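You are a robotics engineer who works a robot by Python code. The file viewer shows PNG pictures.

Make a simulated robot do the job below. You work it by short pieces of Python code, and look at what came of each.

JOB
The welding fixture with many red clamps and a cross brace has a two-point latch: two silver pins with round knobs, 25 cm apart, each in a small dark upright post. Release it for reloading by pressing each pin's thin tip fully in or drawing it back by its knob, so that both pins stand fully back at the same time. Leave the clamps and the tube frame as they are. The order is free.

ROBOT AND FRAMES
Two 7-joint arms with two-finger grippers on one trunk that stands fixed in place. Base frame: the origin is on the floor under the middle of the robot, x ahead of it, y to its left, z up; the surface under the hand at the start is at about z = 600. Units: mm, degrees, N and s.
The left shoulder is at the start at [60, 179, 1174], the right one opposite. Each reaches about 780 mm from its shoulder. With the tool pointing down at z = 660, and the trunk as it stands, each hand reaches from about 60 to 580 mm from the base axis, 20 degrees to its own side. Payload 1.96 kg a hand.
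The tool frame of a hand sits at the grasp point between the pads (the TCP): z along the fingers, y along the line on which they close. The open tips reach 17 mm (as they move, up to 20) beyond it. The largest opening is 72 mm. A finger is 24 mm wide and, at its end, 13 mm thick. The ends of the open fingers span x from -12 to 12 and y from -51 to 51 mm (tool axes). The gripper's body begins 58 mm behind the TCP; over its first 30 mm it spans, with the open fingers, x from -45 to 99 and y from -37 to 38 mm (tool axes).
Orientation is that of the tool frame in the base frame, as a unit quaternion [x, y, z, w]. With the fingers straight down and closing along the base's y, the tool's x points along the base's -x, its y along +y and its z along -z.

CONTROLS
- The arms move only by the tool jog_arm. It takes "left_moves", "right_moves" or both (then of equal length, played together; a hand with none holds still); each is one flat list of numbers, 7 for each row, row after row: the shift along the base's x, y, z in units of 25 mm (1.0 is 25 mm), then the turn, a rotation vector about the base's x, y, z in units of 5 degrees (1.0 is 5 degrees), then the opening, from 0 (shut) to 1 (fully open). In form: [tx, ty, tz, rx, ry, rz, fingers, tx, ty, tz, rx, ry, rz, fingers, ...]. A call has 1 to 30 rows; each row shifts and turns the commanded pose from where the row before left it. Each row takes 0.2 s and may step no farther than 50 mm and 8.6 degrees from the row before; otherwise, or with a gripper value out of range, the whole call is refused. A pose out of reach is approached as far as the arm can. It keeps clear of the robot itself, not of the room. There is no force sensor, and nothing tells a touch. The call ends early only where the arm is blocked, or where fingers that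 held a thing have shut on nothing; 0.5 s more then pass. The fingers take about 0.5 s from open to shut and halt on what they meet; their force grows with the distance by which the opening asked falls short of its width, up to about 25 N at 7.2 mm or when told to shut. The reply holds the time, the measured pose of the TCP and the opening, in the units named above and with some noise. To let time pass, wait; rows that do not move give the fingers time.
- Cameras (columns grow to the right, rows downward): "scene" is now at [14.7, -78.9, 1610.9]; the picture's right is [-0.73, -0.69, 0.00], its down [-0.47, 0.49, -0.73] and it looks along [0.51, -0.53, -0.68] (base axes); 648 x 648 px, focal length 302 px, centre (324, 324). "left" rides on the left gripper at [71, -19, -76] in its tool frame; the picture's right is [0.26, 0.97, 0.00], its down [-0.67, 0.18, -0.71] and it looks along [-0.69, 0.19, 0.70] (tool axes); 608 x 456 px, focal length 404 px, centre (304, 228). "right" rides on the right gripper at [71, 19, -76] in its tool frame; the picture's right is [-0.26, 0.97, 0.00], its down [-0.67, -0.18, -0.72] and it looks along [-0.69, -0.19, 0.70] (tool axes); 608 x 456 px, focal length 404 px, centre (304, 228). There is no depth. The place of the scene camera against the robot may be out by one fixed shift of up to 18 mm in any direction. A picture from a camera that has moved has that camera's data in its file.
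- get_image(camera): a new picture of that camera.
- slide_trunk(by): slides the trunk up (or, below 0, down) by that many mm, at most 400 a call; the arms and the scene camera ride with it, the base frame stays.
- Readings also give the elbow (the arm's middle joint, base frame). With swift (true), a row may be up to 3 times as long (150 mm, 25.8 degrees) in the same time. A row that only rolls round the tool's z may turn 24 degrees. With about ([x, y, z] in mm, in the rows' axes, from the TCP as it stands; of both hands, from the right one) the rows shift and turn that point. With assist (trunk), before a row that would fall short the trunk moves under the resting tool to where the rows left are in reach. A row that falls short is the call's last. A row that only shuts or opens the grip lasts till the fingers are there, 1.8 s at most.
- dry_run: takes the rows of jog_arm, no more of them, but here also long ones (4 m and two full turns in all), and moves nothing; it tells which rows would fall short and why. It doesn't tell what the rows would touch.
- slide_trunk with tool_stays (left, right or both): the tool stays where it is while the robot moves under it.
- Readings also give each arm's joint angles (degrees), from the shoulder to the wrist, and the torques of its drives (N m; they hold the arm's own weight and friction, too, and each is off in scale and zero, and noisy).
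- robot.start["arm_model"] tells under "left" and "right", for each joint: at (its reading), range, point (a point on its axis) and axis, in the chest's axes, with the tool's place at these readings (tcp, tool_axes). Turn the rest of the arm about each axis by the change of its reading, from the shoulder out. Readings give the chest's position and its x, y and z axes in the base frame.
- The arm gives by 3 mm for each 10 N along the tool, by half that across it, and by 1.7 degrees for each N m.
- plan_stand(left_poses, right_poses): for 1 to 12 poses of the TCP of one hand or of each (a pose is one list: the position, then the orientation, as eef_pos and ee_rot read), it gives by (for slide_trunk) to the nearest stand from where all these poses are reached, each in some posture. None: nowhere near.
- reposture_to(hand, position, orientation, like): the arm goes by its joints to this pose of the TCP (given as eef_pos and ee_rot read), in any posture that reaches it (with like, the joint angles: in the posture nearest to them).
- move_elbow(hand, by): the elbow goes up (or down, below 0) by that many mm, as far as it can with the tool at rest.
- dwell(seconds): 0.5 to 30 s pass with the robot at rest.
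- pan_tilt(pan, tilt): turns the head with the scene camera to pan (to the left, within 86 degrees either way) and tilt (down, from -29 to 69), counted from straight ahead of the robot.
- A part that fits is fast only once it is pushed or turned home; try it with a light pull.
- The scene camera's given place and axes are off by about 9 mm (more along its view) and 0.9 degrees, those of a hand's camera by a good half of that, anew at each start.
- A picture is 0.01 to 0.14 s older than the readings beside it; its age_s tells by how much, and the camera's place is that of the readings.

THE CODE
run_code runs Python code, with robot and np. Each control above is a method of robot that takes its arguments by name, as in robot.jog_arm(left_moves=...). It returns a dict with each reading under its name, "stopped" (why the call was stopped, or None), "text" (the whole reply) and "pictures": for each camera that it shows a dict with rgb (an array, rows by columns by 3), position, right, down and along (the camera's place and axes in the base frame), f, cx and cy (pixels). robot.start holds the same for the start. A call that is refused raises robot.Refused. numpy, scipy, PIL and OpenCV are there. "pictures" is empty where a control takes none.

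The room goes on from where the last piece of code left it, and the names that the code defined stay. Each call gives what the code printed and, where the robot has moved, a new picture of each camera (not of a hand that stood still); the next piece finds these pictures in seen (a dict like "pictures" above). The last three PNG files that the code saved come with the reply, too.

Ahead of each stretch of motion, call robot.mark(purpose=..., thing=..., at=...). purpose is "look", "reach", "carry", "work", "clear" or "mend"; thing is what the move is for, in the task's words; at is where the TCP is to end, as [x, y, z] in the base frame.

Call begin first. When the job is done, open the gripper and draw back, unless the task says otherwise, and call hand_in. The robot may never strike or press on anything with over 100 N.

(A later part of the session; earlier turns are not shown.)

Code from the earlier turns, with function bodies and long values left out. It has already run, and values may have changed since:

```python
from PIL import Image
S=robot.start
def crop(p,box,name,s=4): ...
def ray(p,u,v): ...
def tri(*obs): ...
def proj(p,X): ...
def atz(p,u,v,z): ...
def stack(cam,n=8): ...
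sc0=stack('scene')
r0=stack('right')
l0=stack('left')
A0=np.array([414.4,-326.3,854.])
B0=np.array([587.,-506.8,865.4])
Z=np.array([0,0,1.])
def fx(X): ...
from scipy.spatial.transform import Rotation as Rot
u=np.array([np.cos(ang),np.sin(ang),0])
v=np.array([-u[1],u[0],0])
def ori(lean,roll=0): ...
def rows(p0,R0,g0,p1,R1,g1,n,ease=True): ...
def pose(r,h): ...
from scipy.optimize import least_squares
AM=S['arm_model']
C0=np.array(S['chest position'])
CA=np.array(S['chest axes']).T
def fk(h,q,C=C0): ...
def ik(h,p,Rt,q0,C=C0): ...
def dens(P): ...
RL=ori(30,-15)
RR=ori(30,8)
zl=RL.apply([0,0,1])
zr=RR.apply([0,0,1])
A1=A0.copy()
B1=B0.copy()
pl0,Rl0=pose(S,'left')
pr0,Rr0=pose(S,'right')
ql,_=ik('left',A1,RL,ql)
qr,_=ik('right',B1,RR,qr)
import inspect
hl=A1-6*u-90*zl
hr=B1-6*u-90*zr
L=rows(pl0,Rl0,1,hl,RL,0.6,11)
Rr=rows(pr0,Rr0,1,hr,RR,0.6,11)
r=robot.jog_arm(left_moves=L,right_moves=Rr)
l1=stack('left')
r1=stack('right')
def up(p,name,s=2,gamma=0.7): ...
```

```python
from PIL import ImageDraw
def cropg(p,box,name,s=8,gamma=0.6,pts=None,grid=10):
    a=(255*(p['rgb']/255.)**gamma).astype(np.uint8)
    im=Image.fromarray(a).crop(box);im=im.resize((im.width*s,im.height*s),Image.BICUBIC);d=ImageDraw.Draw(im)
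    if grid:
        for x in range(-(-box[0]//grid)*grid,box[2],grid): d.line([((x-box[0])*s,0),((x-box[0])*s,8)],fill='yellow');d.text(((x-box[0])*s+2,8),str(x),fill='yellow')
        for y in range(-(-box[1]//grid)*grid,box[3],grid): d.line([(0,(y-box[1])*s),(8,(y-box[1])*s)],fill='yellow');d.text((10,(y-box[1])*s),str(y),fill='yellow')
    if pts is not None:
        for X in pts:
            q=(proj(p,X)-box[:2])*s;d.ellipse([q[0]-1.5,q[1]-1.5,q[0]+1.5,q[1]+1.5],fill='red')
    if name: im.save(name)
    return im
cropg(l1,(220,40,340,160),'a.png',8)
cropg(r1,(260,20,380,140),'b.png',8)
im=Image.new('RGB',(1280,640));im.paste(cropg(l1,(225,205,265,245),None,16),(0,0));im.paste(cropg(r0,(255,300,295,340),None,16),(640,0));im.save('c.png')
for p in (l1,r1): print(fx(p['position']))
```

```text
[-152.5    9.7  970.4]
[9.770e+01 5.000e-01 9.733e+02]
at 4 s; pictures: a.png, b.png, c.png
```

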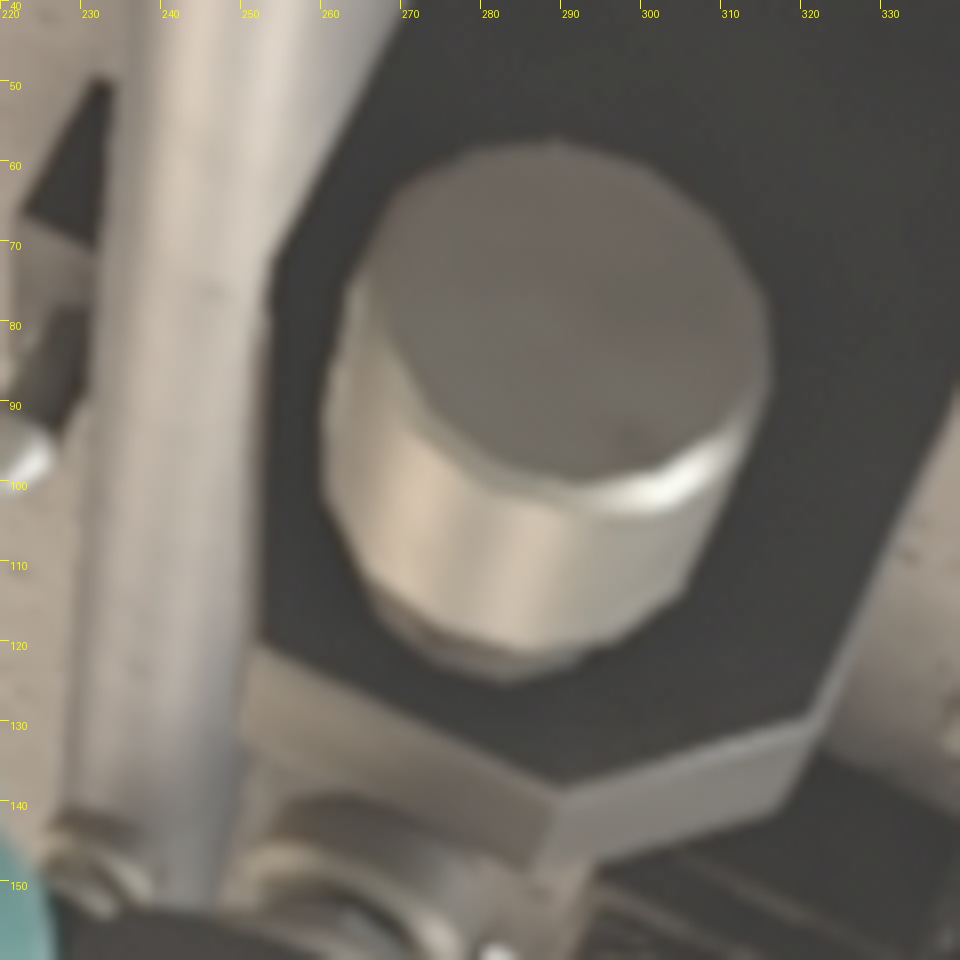

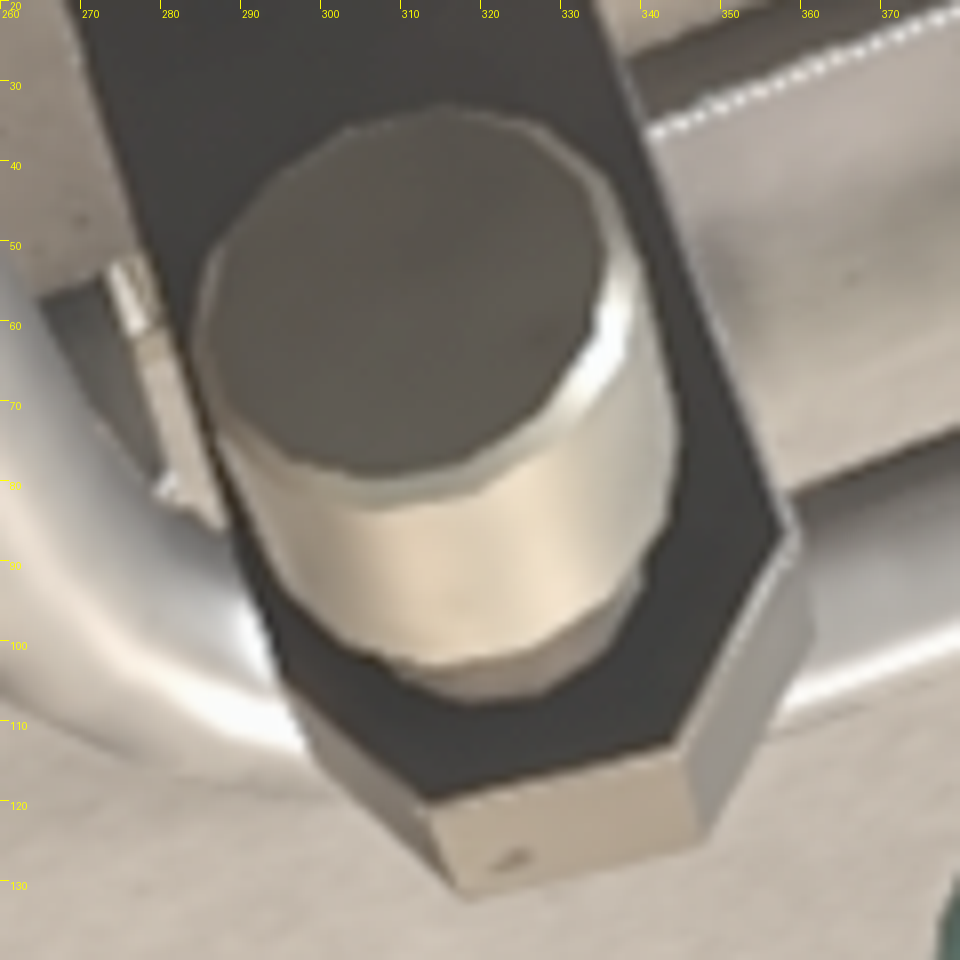

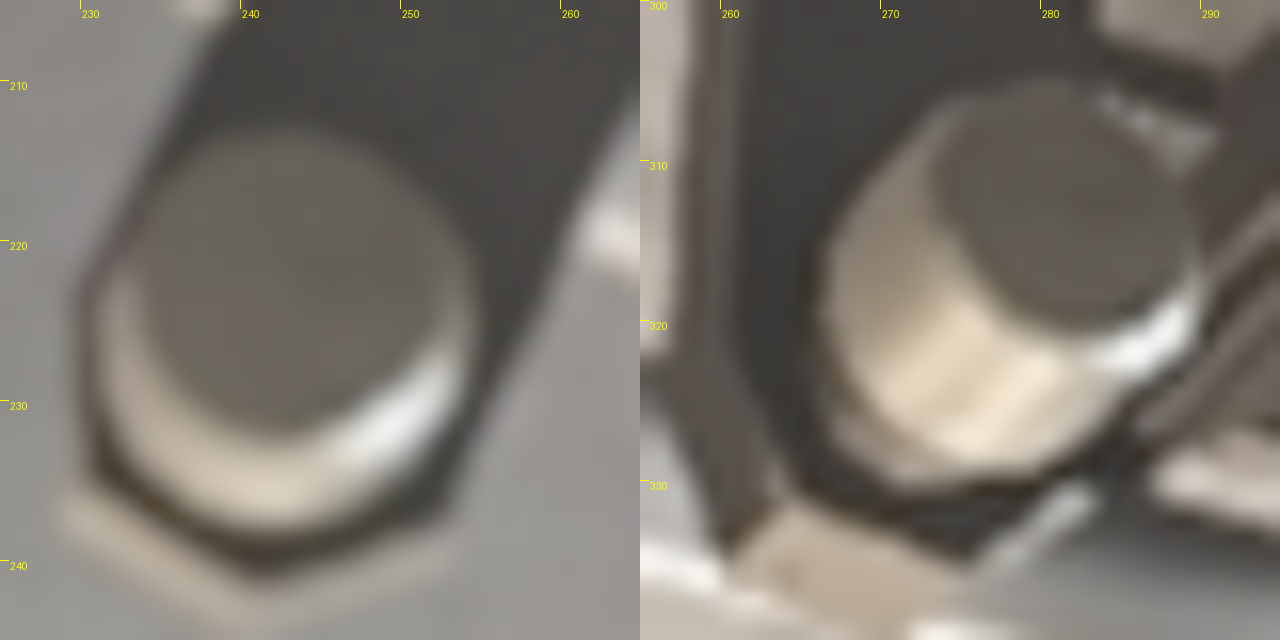

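```python
def T(name,*o):
    X,e=tri(*o);print(name,X,fx(X),e);return X
T('B face',(r1,311.2,56.8),(r0,281.3,313))
T('B face l',(r1,311.2,56.8),(l1,243.2,222.8))
T('B face all',(r1,311.2,56.8),(r0,281.3,313),(l1,243.2,222.8))
T('B post FR',(r1,313.3,120.3),(r0,264,331.3))
T('B post FL',(r1,344.5,112.8),(r0,275.8,335.5))
T('B post BR',(r1,317.7,132.7),(r0,260.5,336))
T('A post FR',(l1,252,120.5),(r0,415,176.9))
T('A post FL',(l1,290,139),(r0,436.4,186.9))
T('A post BL',(l1,286.5,149),(r0,426.4,197))
T('C2 top',(l1,245.5,195.5),(r0,420.3,224.5))
T('white end',(l1,350,312),(r0,402,355))
cropg(l1,(130,110,470,340),'a.png',4,grid=20)
cropg(r1,(130,90,470,340),'b.png',4,grid=20)
cropg(l1,(200,0,500,240),'c.png',4,grid=20)
```

```text
B face [ 587.2 -502.6  857.9] [ 2.469e+02 -3.000e-01  8.579e+02] [1.8, 1.8]
B face l [ 573.7 -488.4  871. ] [227.3   0.  871. ] [0.0, 0.0]
B face all [ 581.2 -498.2  864.9] [239.5  -1.5 864.9] [3.2, 2.9, 3.0]
B post FR [ 600.  -527.6  870.7] [273.7  -8.7 870.7] [1.4, 1.4]
B post FL [ 610.9 -516.9  872.3] [273.7   6.6 872.3] [0.9, 0.9]
B post BR [ 606.  -534.   872.8] [282.4  -8.9 872.8] [1.2, 1.2]
A post FR [ 413.2 -343.   880.9] [ 11.1 -12.6 880.9] [3.1, 3.1]
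A post FL [ 425.4 -328.4  882. ] [  9.2   6.4 882. ] [2.6, 2.6]
A post BL [ 433.7 -336.1  881.7] [ 20.5   6.9 881.7] [2.5, 2.5]
C2 top [ 432.7 -346.1  909.4] [ 2.690e+01 -8.000e-01  9.094e+02] [2.2, 2.2]
white end [ 624.9 -377.3  912. ] [183.9 114.4 912. ] [2.6, 2.6]
at 4 s; pictures: a.png, b.png, c.png
```

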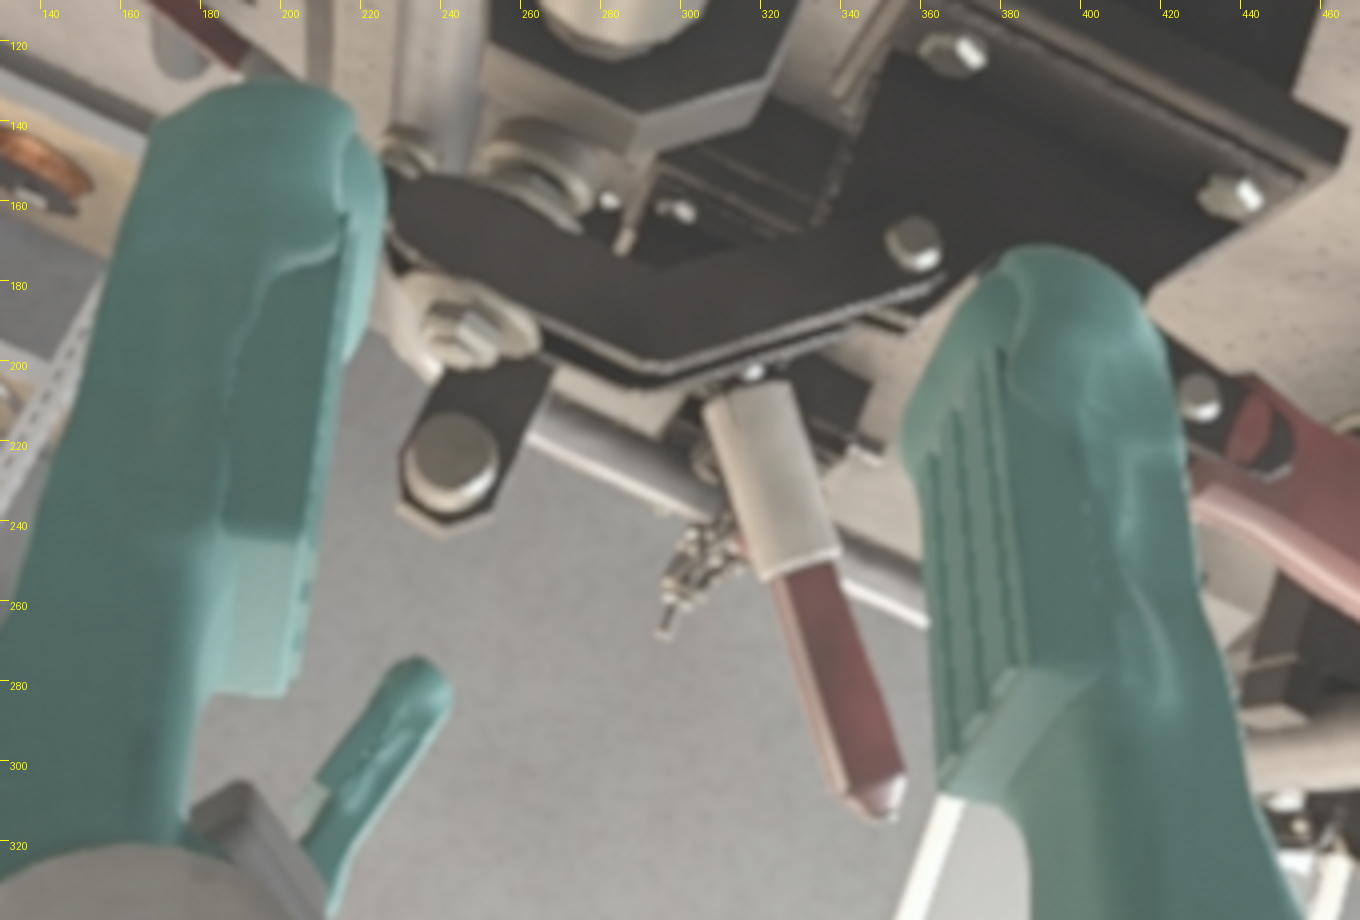

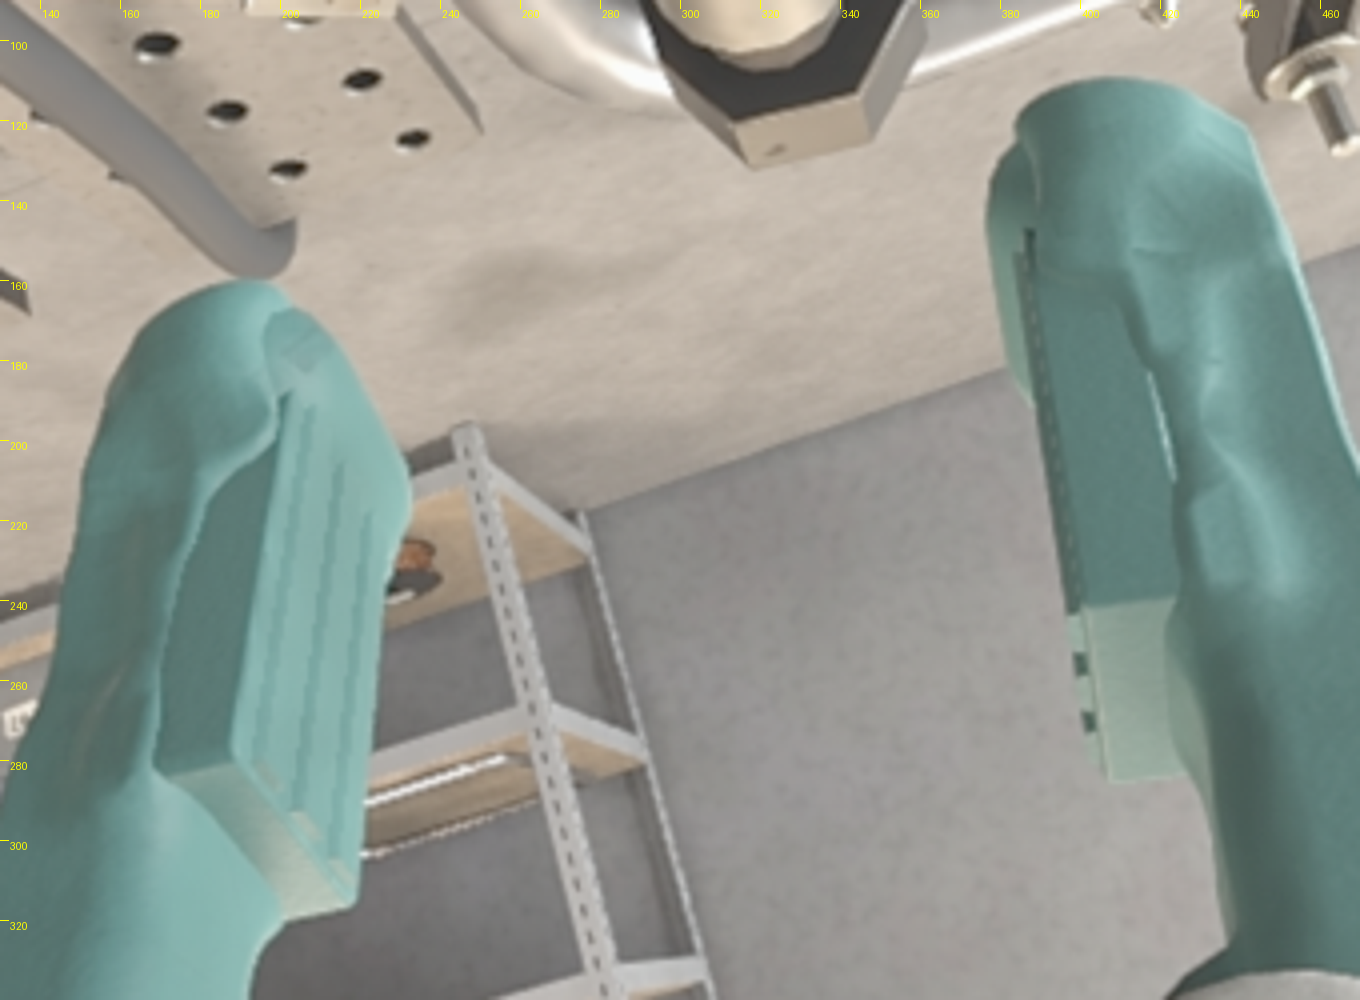

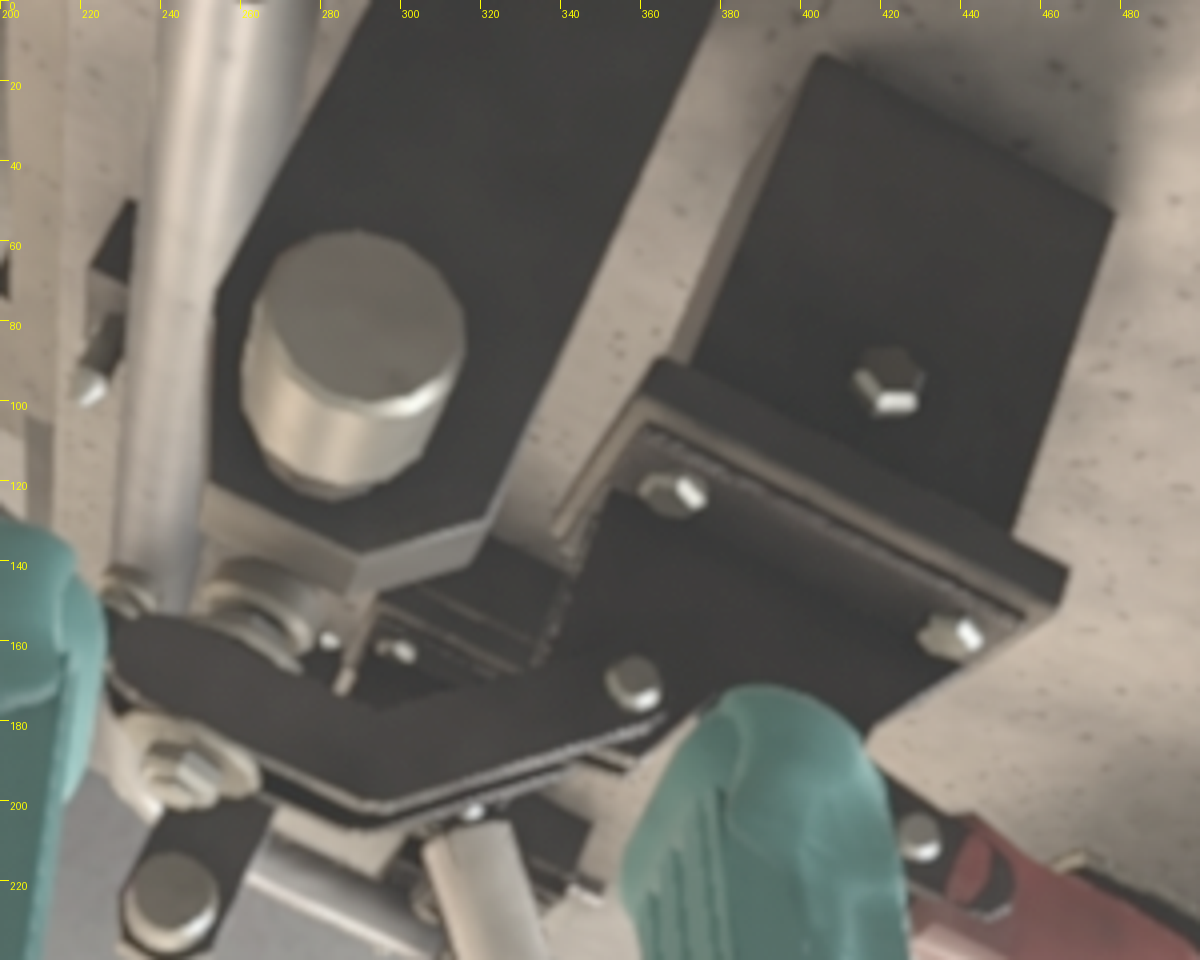

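```python
def sheet(items,name,s=8,half=20,cols=4):
    W=2*half*s;n=len(items);im=Image.new('RGB',(cols*W,-(-n//cols)*W))
    for i,(p,x,y) in enumerate(items):
        t=cropg(p,(x-half,y-half,x+half,y+half),None,s);d=ImageDraw.Draw(t);c=W//2
        d.line([(c-5,c),(c+5,c)],fill='red');d.line([(c,c-5),(c,c+5)],fill='red');d.text((W-70,W-14),f'{i}:{x},{y}',fill='cyan')
        im.paste(t,((i%cols)*W,(i//cols)*W))
    im.save(name)
sheet([(r0,159,285),(r0,191,320),(r0,441,281),(r0,440,243),(l0,175,241),(l0,173,280),(l0,409,283),(l0,390,311),(r1,462,391),(r1,133,425),(l1,160,365),(l1,428,396)],'a.png',s=4,half=40)
sheet([(r1,549,315),(l1,306,400),(sc0,209,111),(r1,247,198),(sc0,371,251),(r1,508,139),(sc0,217,232),(r1,466,126),(r0,288,372),(l1,296,268),(sc0,268,322),(l1,223,97),(r0,284,196),(sc0,304,385),(l1,232,149),(r0,272,260)],'b.png')
```

```text
at 4 s; pictures: a.png, b.png
```

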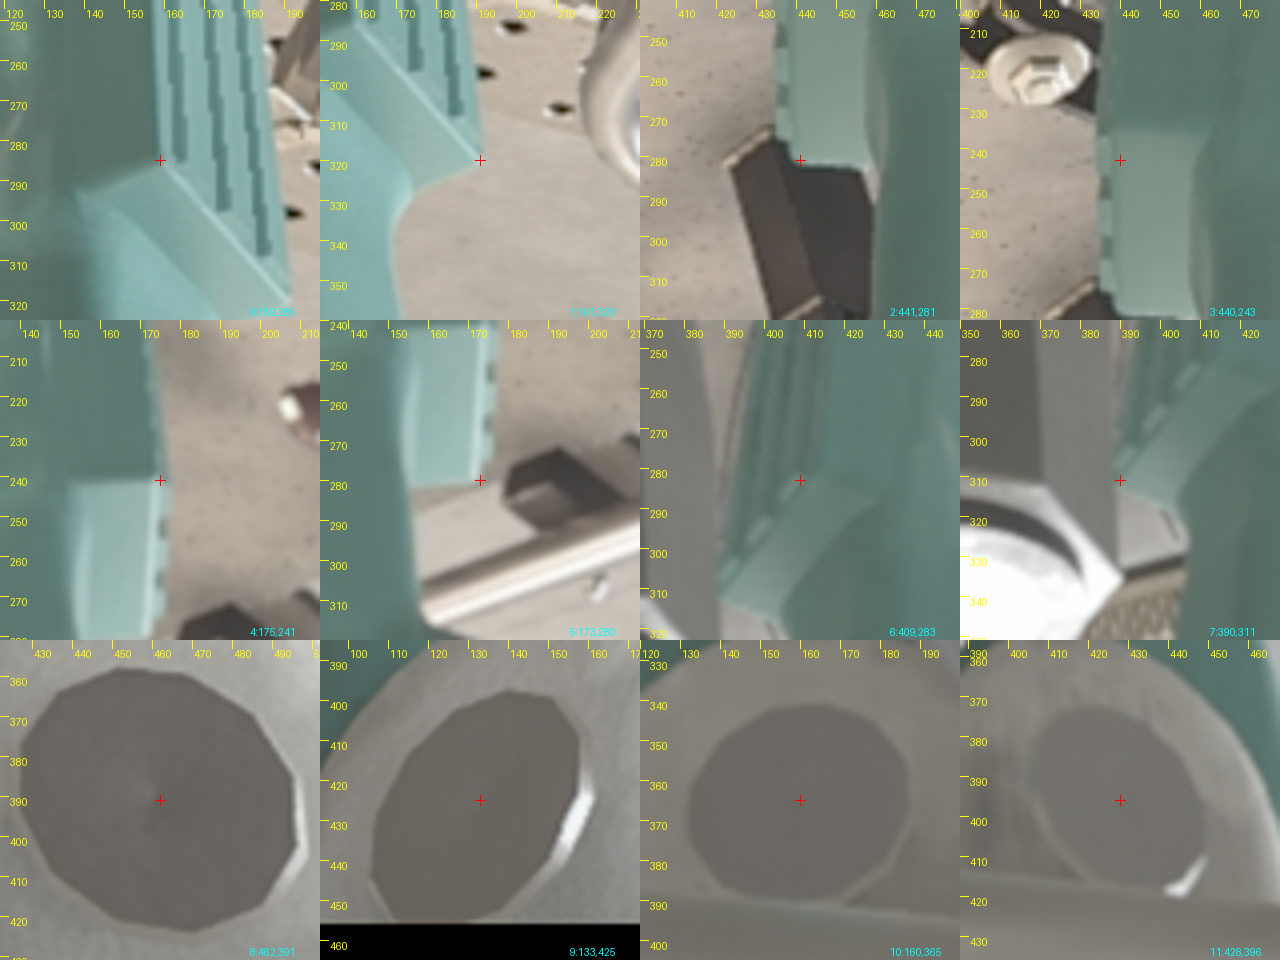

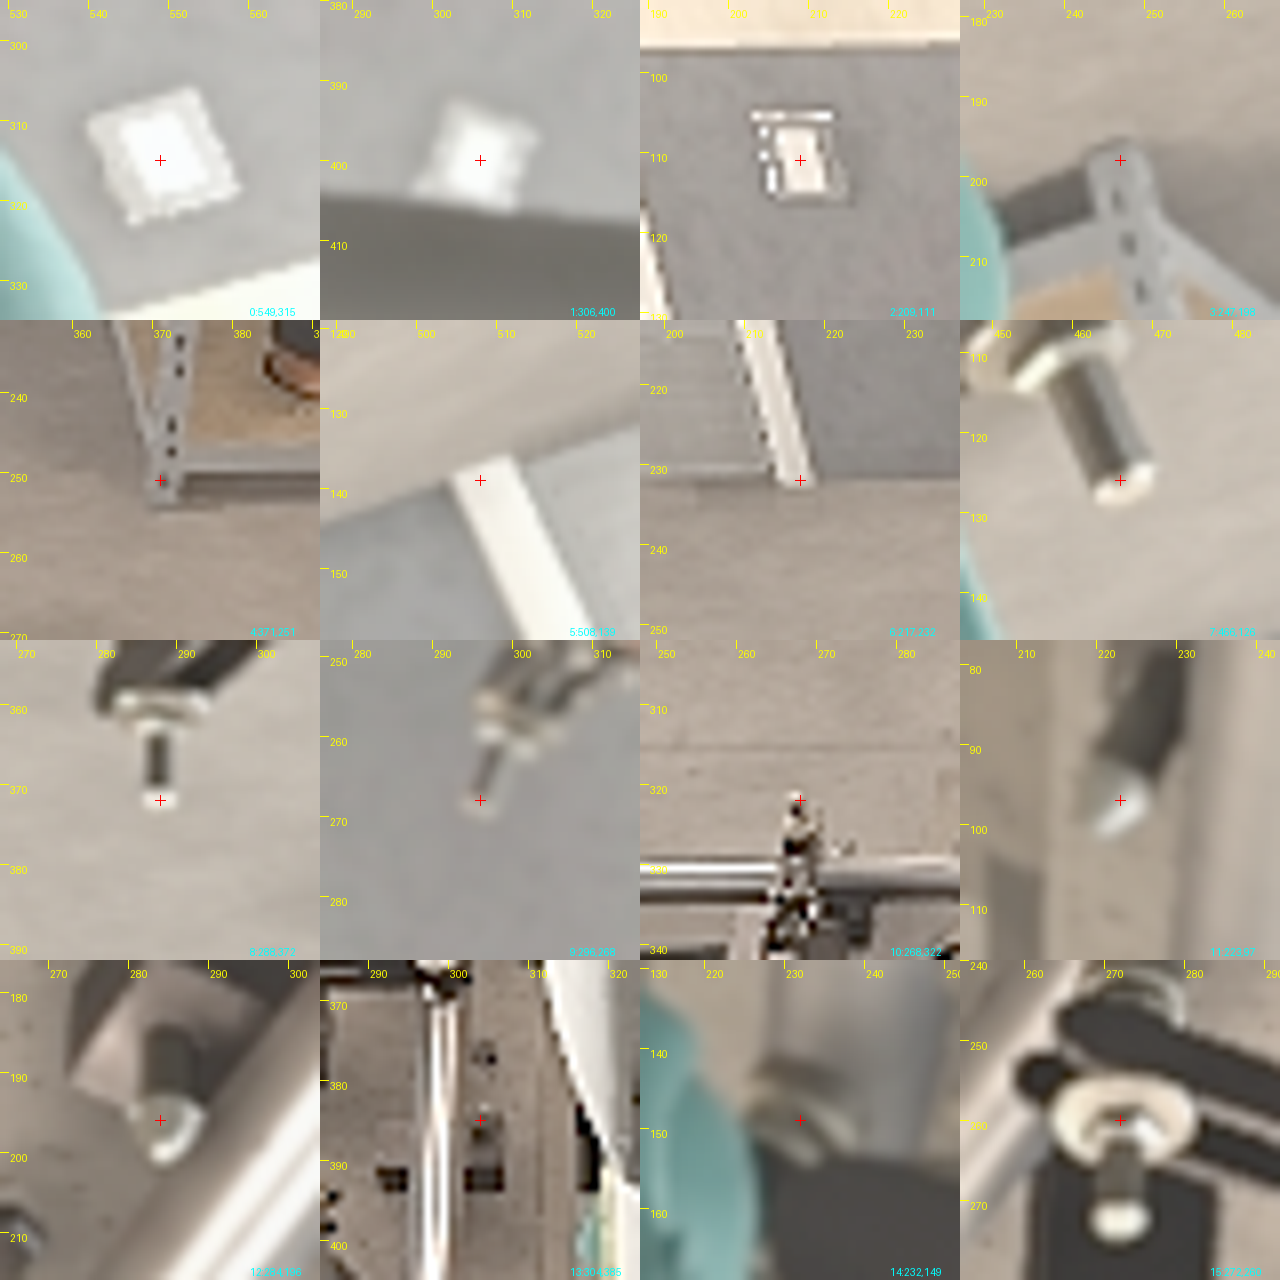

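```python
def Rc(p): return np.c_[p['right'],p['down'],p['along']]
def intool(p,r,h):
    t,R=pose(r,h);R=R.as_matrix();q=dict(p);q['position']=R.T@(np.array(p['position'])-t)
    for k in('right','down','along'):q[k]=R.T@np.array(p[k])
    return q
lt=intool(r['pictures']['left'] if 'left' in r['pictures'] else l1,r,'left');rt=intool(r['pictures']['right'] if 'right' in r['pictures'] else r1,r,'right')
print(lt['position'],rt['position'],lt['along'],rt['along'])
V={'sc0':(sc0,0),'r0':(r0,1),'r1':(r1,1),'l0':(l0,2),'l1':(l1,2),'rt':(rt,1),'lt':(lt,2)}
def corr(p,c):
    q=dict(p);R=Rc(p);q['position']=np.array(p['position'])+R@c[:3];R2=R@Rot.from_rotvec(np.radians(c[3:6])).as_matrix()
    q['right'],q['down'],q['along']=R2.T;q['f']=p['f']*(1+c[6]/100);return q
OB={'Bface':{'r1':(311.2,56.8),'r0':(281.3,313),'l1':(243.2,222.8)},
'BFR':{'r1':(313.3,120.3),'r0':(264,331.3)},'BFL':{'r1':(344.5,112.8),'r0':(275.8,335.5),'l1':(241.7,242)},'BBR':{'r1':(317.7,132.7),'r0':(260.5,336)},
'AFR':{'l1':(252,120.5),'r0':(415,176.9)},'AFL':{'l1':(290,139),'r0':(436.4,186.9)},'ABL':{'l1':(286.5,149),'r0':(426.4,197)},
'C2':{'l1':(245.5,195.5),'r0':(420,224.5),'sc0':(281.2,394.3)},
'white':{'l1':(350,313),'r0':(403,355),'sc0':(247.4,349.8)},
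'switch':{'r1':(549.2,314.4),'l1':(305.5,399.3),'sc0':(209,111)},
'shelf':{'r1':(246.7,196.3),'sc0':(371.2,253.6)},'door':{'r1':(508.3,136.8),'sc0':(216.7,232.8)},
'farsp':{'r1':(466.5,126.2),'r0':(288,371.8),'l1':(296,268.7),'sc0':(267.5,321.7)},
'stud':{'l1':(222,98.5),'r0':(284.7,198),'sc0':(304.4,384)},
'C1':{'sc0':(298.8,363.8),'r0':(272.5,260)},'C3':{'sc0':(295.6,422.5),'r0':(405.4,97.9)},'C4':{'sc0':(259,452.4),'r0':(588,61)},
}
# finger features: (view, group, sx, sy, u, v)
FO=[('rt','p43',1,-1,188.3,280.5),('rt','p43',-1,-1,218.5,316),('rt','p43',1,1,400.5,241.5),('rt','p43',-1,1,407,285.5),
('lt','p43',1,-1,206.5,244.5),('lt','p43',-1,-1,201,284),('lt','p43',1,1,386.5,277),('lt','p43',-1,1,364,308.5),
('rt','p72',1,-1,159,285.5),('rt','p72',-1,-1,191.5,321),('rt','p72',1,1,438,236),('rt','p72',-1,1,439,282),
('lt','p72',1,-1,174.5,241),('lt','p72',-1,-1,172.7,280.7),('lt','p72',1,1,412,281.5),('lt','p72',-1,1,390,312.5),
('rt','k',1,1,461,390),('rt','k',1,-1,132.5,427),('lt','k',1,-1,160,365.5),('lt','k',1,1,427,395)]
G=['p43','p72','k'];G0=np.array([[7,22.4,-12],[7,36.8,-14],[20,22,-50.]])
def BA():
    names=list(OB);X0=np.array([tri(*[(V[k][0],*o) for k,o in OB[n].items()])[0] for n in names])
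    def un(x): return x[:21].reshape(3,7),x[21:30].reshape(3,3),x[30:].reshape(-1,3)
    def f(x):
        c,g,X=un(x);W={k:corr(p,c[i]) for k,(p,i) in V.items()};e=[]
        for n,Xn in zip(names,X):
            for k,o in OB[n].items():
                dist=np.linalg.norm(X0[names.index(n)]-W[k]['position'])
                e+=list((proj(W[k],Xn)-o)/np.hypot(0.7,0.4*400/dist))
        for k,gi,sx,sy,a,b in FO: e+=list((proj(W[k],g[G.index(gi)]*[sx,sy,1])-[a,b])/1.2)
        e+=list(c[0]/[9,9,14,.7,.7,.7,1])+list(c[1]/[4,4,7,.5,.5,.5,1])+list(c[2]/[4,4,7,.5,.5,.5,1])
        e+=[(g[0,1]-22.4)/3]
        return np.array(e)
    s=least_squares(f,np.r_[np.zeros(21),G0.ravel(),X0.ravel()],loss='soft_l1',x_scale='jac')
    c,g,X=un(s.x);sd=un(np.sqrt(np.diag(np.linalg.pinv(s.jac.T@s.jac))))
    np.set_printoptions(suppress=True,linewidth=150)
    print('cost',s.cost,len(s.fun),np.abs(s.fun).max());print(c.round(2));print(sd[0].round(2));print(g.round(1))
    W={k:corr(p,c[i]) for k,(p,i) in V.items()}
    for n,Xn,sn in zip(names,X,sd[2]): print(n,Xn.round(1),fx(Xn),sn.round(1),{k:(proj(W[k],Xn)-o).round(1).tolist() for k,o in OB[n].items()})
    print([(proj(W[k],g[G.index(gi)]*[sx,sy,1])-[a,b]).round(1).tolist() for k,gi,sx,sy,a,b in FO])
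    return c,g,dict(zip(names,X)),W
cc,gg,PX,W=BA()
```

```text
[ 70.51624788 -19.61031156 -76.24758663] [ 71.91824549  17.81193259 -76.46306967] [-0.68906245  0.18881547  0.6996181 ] [-0.69090307 -0.18649785  0.69850251]
cost 13.090499528573655 146 3.735063307046482
[[-0.3  -4.21 -1.83 -0.   -0.3  -0.01 -0.17]
 [ 1.85  0.47  6.64 -0.46  0.48  0.27 -0.63]
 [ 3.02 -0.67 -8.98 -0.15  0.01  0.2   0.28]]
[[5.47 5.85 9.21 0.29 0.31 0.36 0.91]
 [0.35 1.65 2.67 0.19 0.21 0.16 0.58]
 [0.36 1.72 2.95 0.2  0.23 0.19 0.72]]
[[  7.4  21.7 -21.9]
 [  7.3  28.5 -22.1]
 [  8.7  24.9 -50.7]]
Bface [ 584.1 -496.6  866.8] [240.4   1.7 866.8] [1.6 2.  2.1] {'r1': [-0.3, -0.1], 'r0': [-0.1, 0.2], 'l1': [0.2, 0.2]}
BFR [ 596.4 -520.3  878.8] [265.9  -6.2 878.8] [2.  2.3 2.3] {'r1': [0.0, 0.1], 'r0': [0.0, -0.1]}
BFL [ 606.3 -510.1  880.6] [265.6   8.  880.6] [2.2 2.4 2.2] {'r1': [0.1, -0.7], 'r0': [-0.5, 0.2], 'l1': [-0.3, 0.4]}
BBR [ 602.1 -526.4  880.8] [274.2  -6.4 880.8] [2.1 2.4 2.3] {'r1': [-0.0, -0.0], 'r0': [-0.0, 0.0]}
AFR [ 415.1 -340.8  880.2] [ 10.9  -9.7 880.2] [1.6 1.3 1.4] {'l1': [0.0, 0.2], 'r0': [-0.1, -0.2]}
AFL [ 428.3 -326.2  880.9] [  9.7   9.9 880.9] [1.7 1.4 1.4] {'l1': [0.1, 0.5], 'r0': [-0.2, -0.5]}
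ABL [ 436.5 -333.9  880.7] [ 20.9  10.4 880.7] [1.7 1.4 1.5] {'l1': [0.1, 0.6], 'r0': [-0.2, -0.6]}
C2 [ 434.8 -344.3  909.4] [ 27.2   1.9 909.4] [1.5 1.3 1.4] {'l1': [0.0, 0.1], 'r0': [0.0, -0.2], 'sc0': [-0.0, -0.3]}
white [ 631.7 -374.4  914. ] [186.6 121.2 914. ] [3.3 2.1 1.8] {'l1': [-0.1, -1.0], 'r0': [0.3, 2.9], 'sc0': [0.1, 0.8]}
switch [ 3103.8 -1786.1  1180.1] [2926.2  895.  1180.1] [103.6  59.9  10. ] {'r1': [0.1, -0.0], 'l1': [-0.0, -0.1], 'sc0': [0.2, -0.1]}
shelf [ 1656.7 -2534.8   -36.6] [2445.9 -661.9  -36.6] [ 58.2 103.7  52.1] {'r1': [0.1, 0.0], 'sc0': [0.1, 0.1]}
door [ 3237.7 -1615.9     2. ] [2898.7 1109.8    2. ] [163.6  77.4  63.3] {'r1': [-0.1, 0.1], 'sc0': [-0.3, 0.1]}
farsp [ 749.8 -538.3  856.8] [386.3  90.6 856.8] [4.3 3.1 2.6] {'r1': [-0.1, 0.3], 'r0': [0.3, -0.4], 'l1': [0.0, -0.0], 'sc0': [-0.0, -0.5]}
stud [ 469.8 -458.5  809.7] [133.2 -53.1 809.7] [1.6 1.8 2.3] {'l1': [-0.1, -0.4], 'r0': [0.1, 0.4], 'sc0': [-0.3, -0.2]}
C1 [ 524.5 -488.2  839.2] [192.7 -35.  839.2] [6.8 3.2 6.4] {'sc0': [0.0, -0.0], 'r0': [0.0, -0.0]}
C3 [ 374.5 -336.9  839.7] [-20.4 -35.8 839.7] [3.5 1.4 5.5] {'sc0': [0.0, 0.0], 'r0': [-0.0, 0.0]}
C4 [ 380.5 -214.1  839.3] [-103.7   54.4  839.3] [3.1 2.4 4.1] {'sc0': [0.1, 0.2], 'r0': [0.0, 0.1]}
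[[1.0, -1.1], [-0.3, -0.1], [-0.2, 0.2], [-0.4, 0.5], [-0.2, 1.0], [-0.4, -0.2], [0.6, -0.7], [0.9, 0.4], [0.5, 0.1], [-0.2, -0.0], [-0.3, 0.1], [0.5, -0.3], [0.2, -0.0], [-0.5, -0.4], [0.8, 0.0], [-1.5, 0.7], [-0.0, 0.9], [0.0, -0.2], [-0.1, -0.8], [-0.1, -0.0]]
at 4 s; pictures: none, as the robot has not moved
```

```python
def FX(a,b,z): 
    X=A0+a*u+b*v;X[2]=z;return X
def atu(p,x,y,uu):
    o,d=ray(p,x,y);return o+d*((uu-(o-A0)@u)/(d@u))
def circ(c,rad,n=36): return [c+rad*(np.cos(t)*v+np.sin(t)*Z) for t in np.linspace(0,2*np.pi,n,endpoint=False)]
for uu in(-20,-15,-10): print(uu,fx(atu(W['l1'],290.7,79,uu)),fx(atu(W['sc0'],281.7,415.3,uu)))
for q in [(254,72),(321.5,129.5),(283,125.5)]: print('postA',fx(atu(W['l1'],*q,10.3)))
for q in [(295,105),(358.5,87),(322,107.7)]: print('postB',fx(atu(W['r1'],*q,265.7)))
Af=atu(W['l1'],290.7,79,-15);Bf=PX['Bface']
def knob(c): return circ(c,10.5)+circ(c+1.5*u,12)+circ(c+18*u,12)+circ(c+25.3*u,10)
im=Image.new('RGB',(1440,1440))
im.paste(cropg(W['l1'],(240,45,330,135),None,8,pts=knob(Af)),(0,0));im.paste(cropg(W['r0'],(385,115,475,205),None,8,pts=knob(Af)),(720,0))
im.paste(cropg(W['r1'],(270,25,360,115),None,8,pts=knob(Bf)),(0,720));im.paste(cropg(W['r0'],(255,295,300,340),None,16,pts=knob(Bf)),(720,720));im.save('a.png')
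# clamp base beside A
for z in (760,766,772): print(z,fx(atz(W['l1'],405,13,z)),fx(atz(W['sc0'],272.8,423.5,z)))
for uu in(0,5,10): print(uu,fx(atu(W['l1'],361,98,uu)),fx(atu(W['sc0'],271.5,414.5,uu)))
```

```text
-20 [-20.    0.1 872.2] [-20.   -0.6 878.4]
-15 [-15.   -0.3 868.7] [-15.    0.7 869.9]
-10 [-10.   -0.7 865.2] [-10.    1.9 861.5]
postA [ 10.3 -19.2 856.9]
postA [ 10.3  21.4 868.3]
postA [ 10.3   4.1 875.6]
postB [265.7 -12.  868.2]
postB [265.7  17.4 871.3]
postB [265.7  -0.8 874.5]
760 [ 28.   39.9 760. ] [ 22.3  42.2 760. ]
766 [ 22.6  39.2 766. ] [ 18.9  41.1 766. ]
772 [ 17.3  38.3 772. ] [ 15.6  40.1 772. ]
0 [ -0.   31.8 849.8] [  0.   32.8 849.6]
5 [  5.   32.5 846. ] [  5.   34.4 841.2]
10 [ 10.   33.1 842.2] [ 10.   36.  832.8]
at 4 s; pictures: a.png
```

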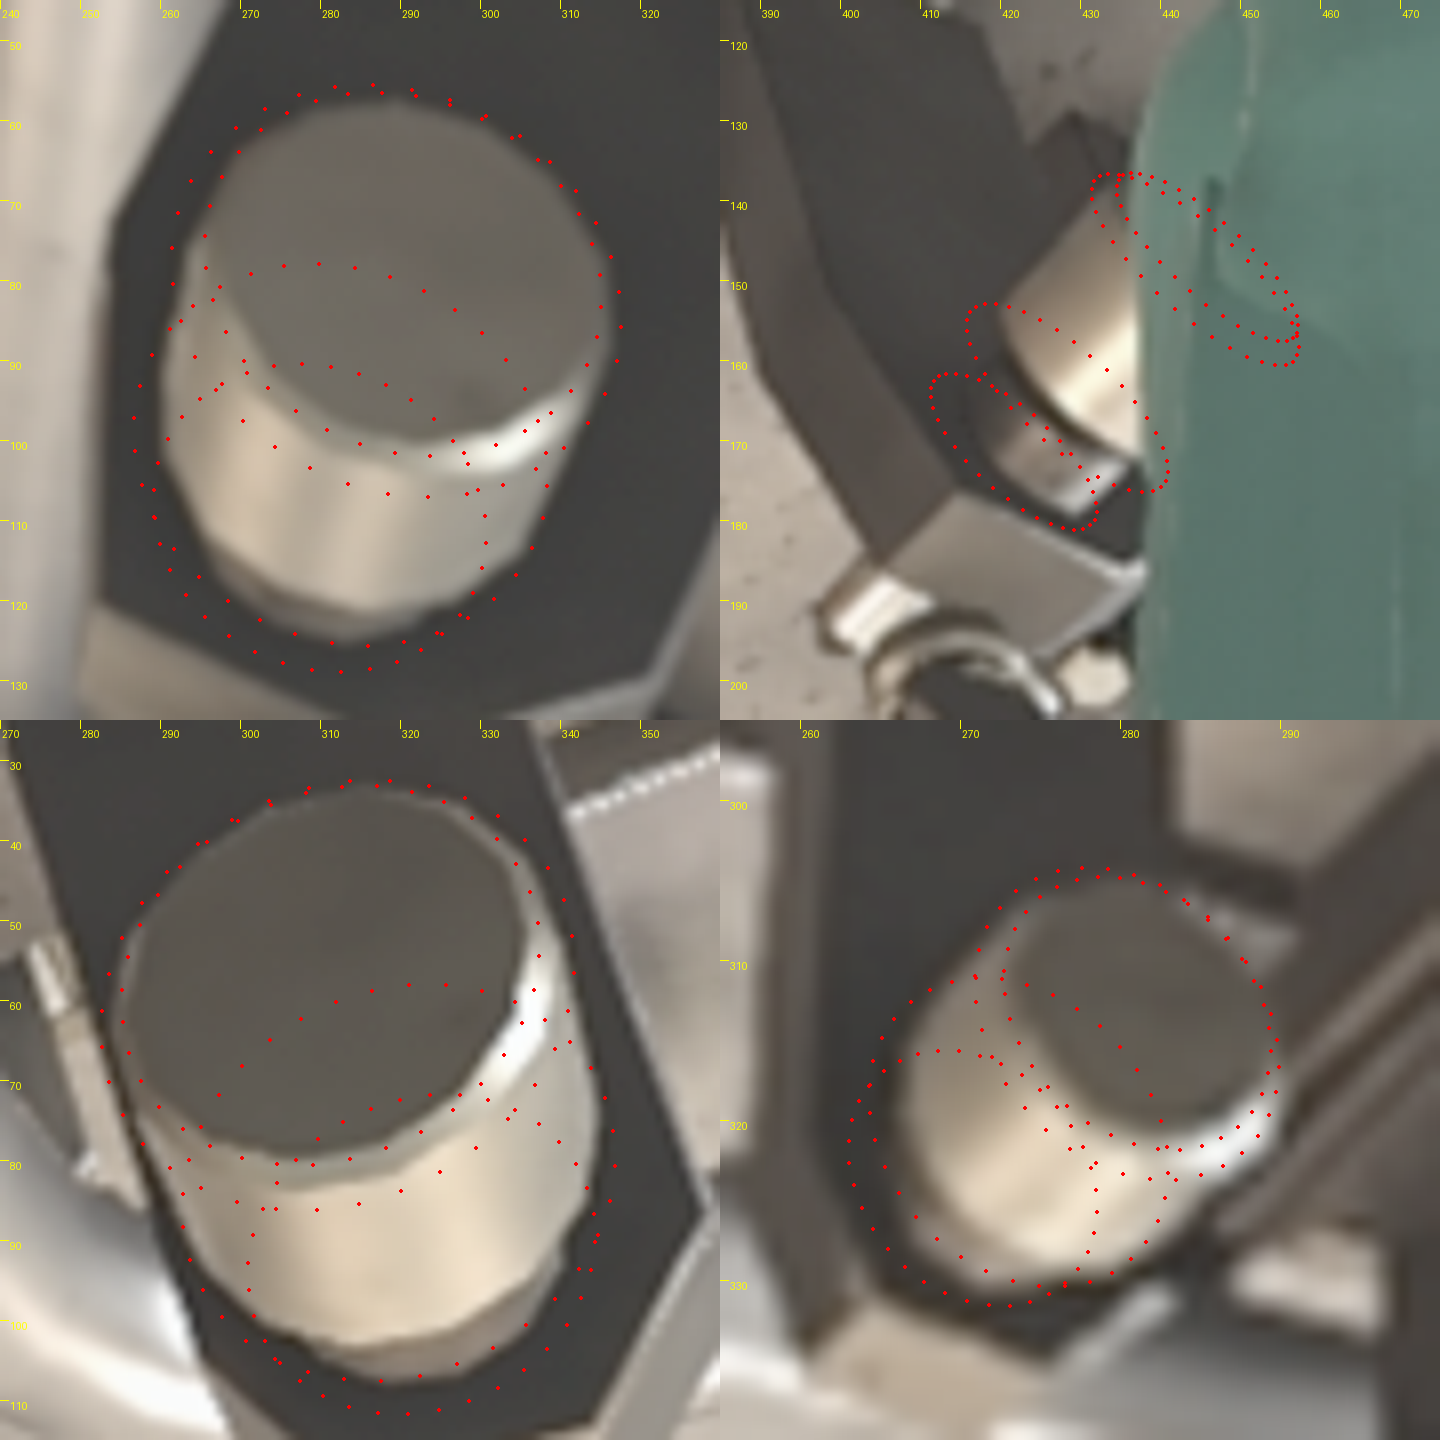

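```python
RL=ori(30,-10);zl=RL.apply([0,0,1])
gA=FX(-9.5,0,867.5);gB=FX(245.5,1.5,867)
g=35/72
L=rows(*pose(r,'left'),None,gA-30*zl,RL,g,5);Rr=rows(*pose(r,'right'),None,gB-30*zr,RR,g,5)
robot.mark(purpose="reach",thing="the round knobs of the two latch pins",at=[float(x) for x in gB])
rA=r
r=robot.jog_arm(left_moves=L,right_moves=Rr);print(r['text']);print(gA-30*zl,gB-30*zr)
l2=stack('left');r2=stack('right')
def knob(c): return circ(c,9.8)+circ(c+1.3*u,11)+circ(c+17*u,11)+circ(c+24.5*u,9)
Af=atu(W['l1'],290.7,79,-14)
cropg(corr(l2,cc[2]),(210,100,370,260),'a.png',6,pts=knob(Af)+[PX[k] for k in('AFR','AFL','ABL')])
cropg(corr(r2,cc[1]),(230,90,390,250),'b.png',6,pts=knob(Bf)+[PX[k] for k in('BFR','BFL','BBR')])
```

```text
time_s: 5.1
left_eef_pos: [398.8, -305.6, 892.5]
left_ee_rot: [0.352, 0.895, -0.181, 0.205]
left_finger_gap: 35.1
left_joint angles: [-47.4, 63.6, 9.2, 75.0, -6.4, 10.5, 12.3]
left_joint torques: [-0.23, -17.94, 2.01, -4.02, 0.01, -0.75, 0.18]
left_elbow: [230.4, -12.7, 1261.4]
right_eef_pos: [572.2, -491.2, 892.3]
right_ee_rot: [0.39, 0.881, -0.037, 0.266]
right_finger_gap: 35.2
right_joint angles: [27.3, 64.8, -6.4, 71.5, 18.0, 13.1, 2.9]
right_joint torques: [0.3, -15.89, -0.82, -7.9, -0.04, -0.43, -0.02]
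right_elbow: [288.2, -300.3, 1255.7]
left joints allow a turn about the tool's z of: [230.0, -210.0]
right joints allow a turn about the tool's z of: [200.0, -230.0]
trunk travel left (down, up): [-719.0, 271.0]
chest position: [3.5, -2.8, 1174.3]
chest axes: [[1.0, 0.0, -0.0022], [0.0, 1.0, 0.002], [0.0022, -0.002, 1.0]]
head pan, tilt: [-46.6, 42.6]
[ 400.44556098 -305.66320344  893.08605596] [ 574.45047355 -492.18722863  892.72791912]
at 5 s; pictures: scene, right, left, a.png, b.png
```

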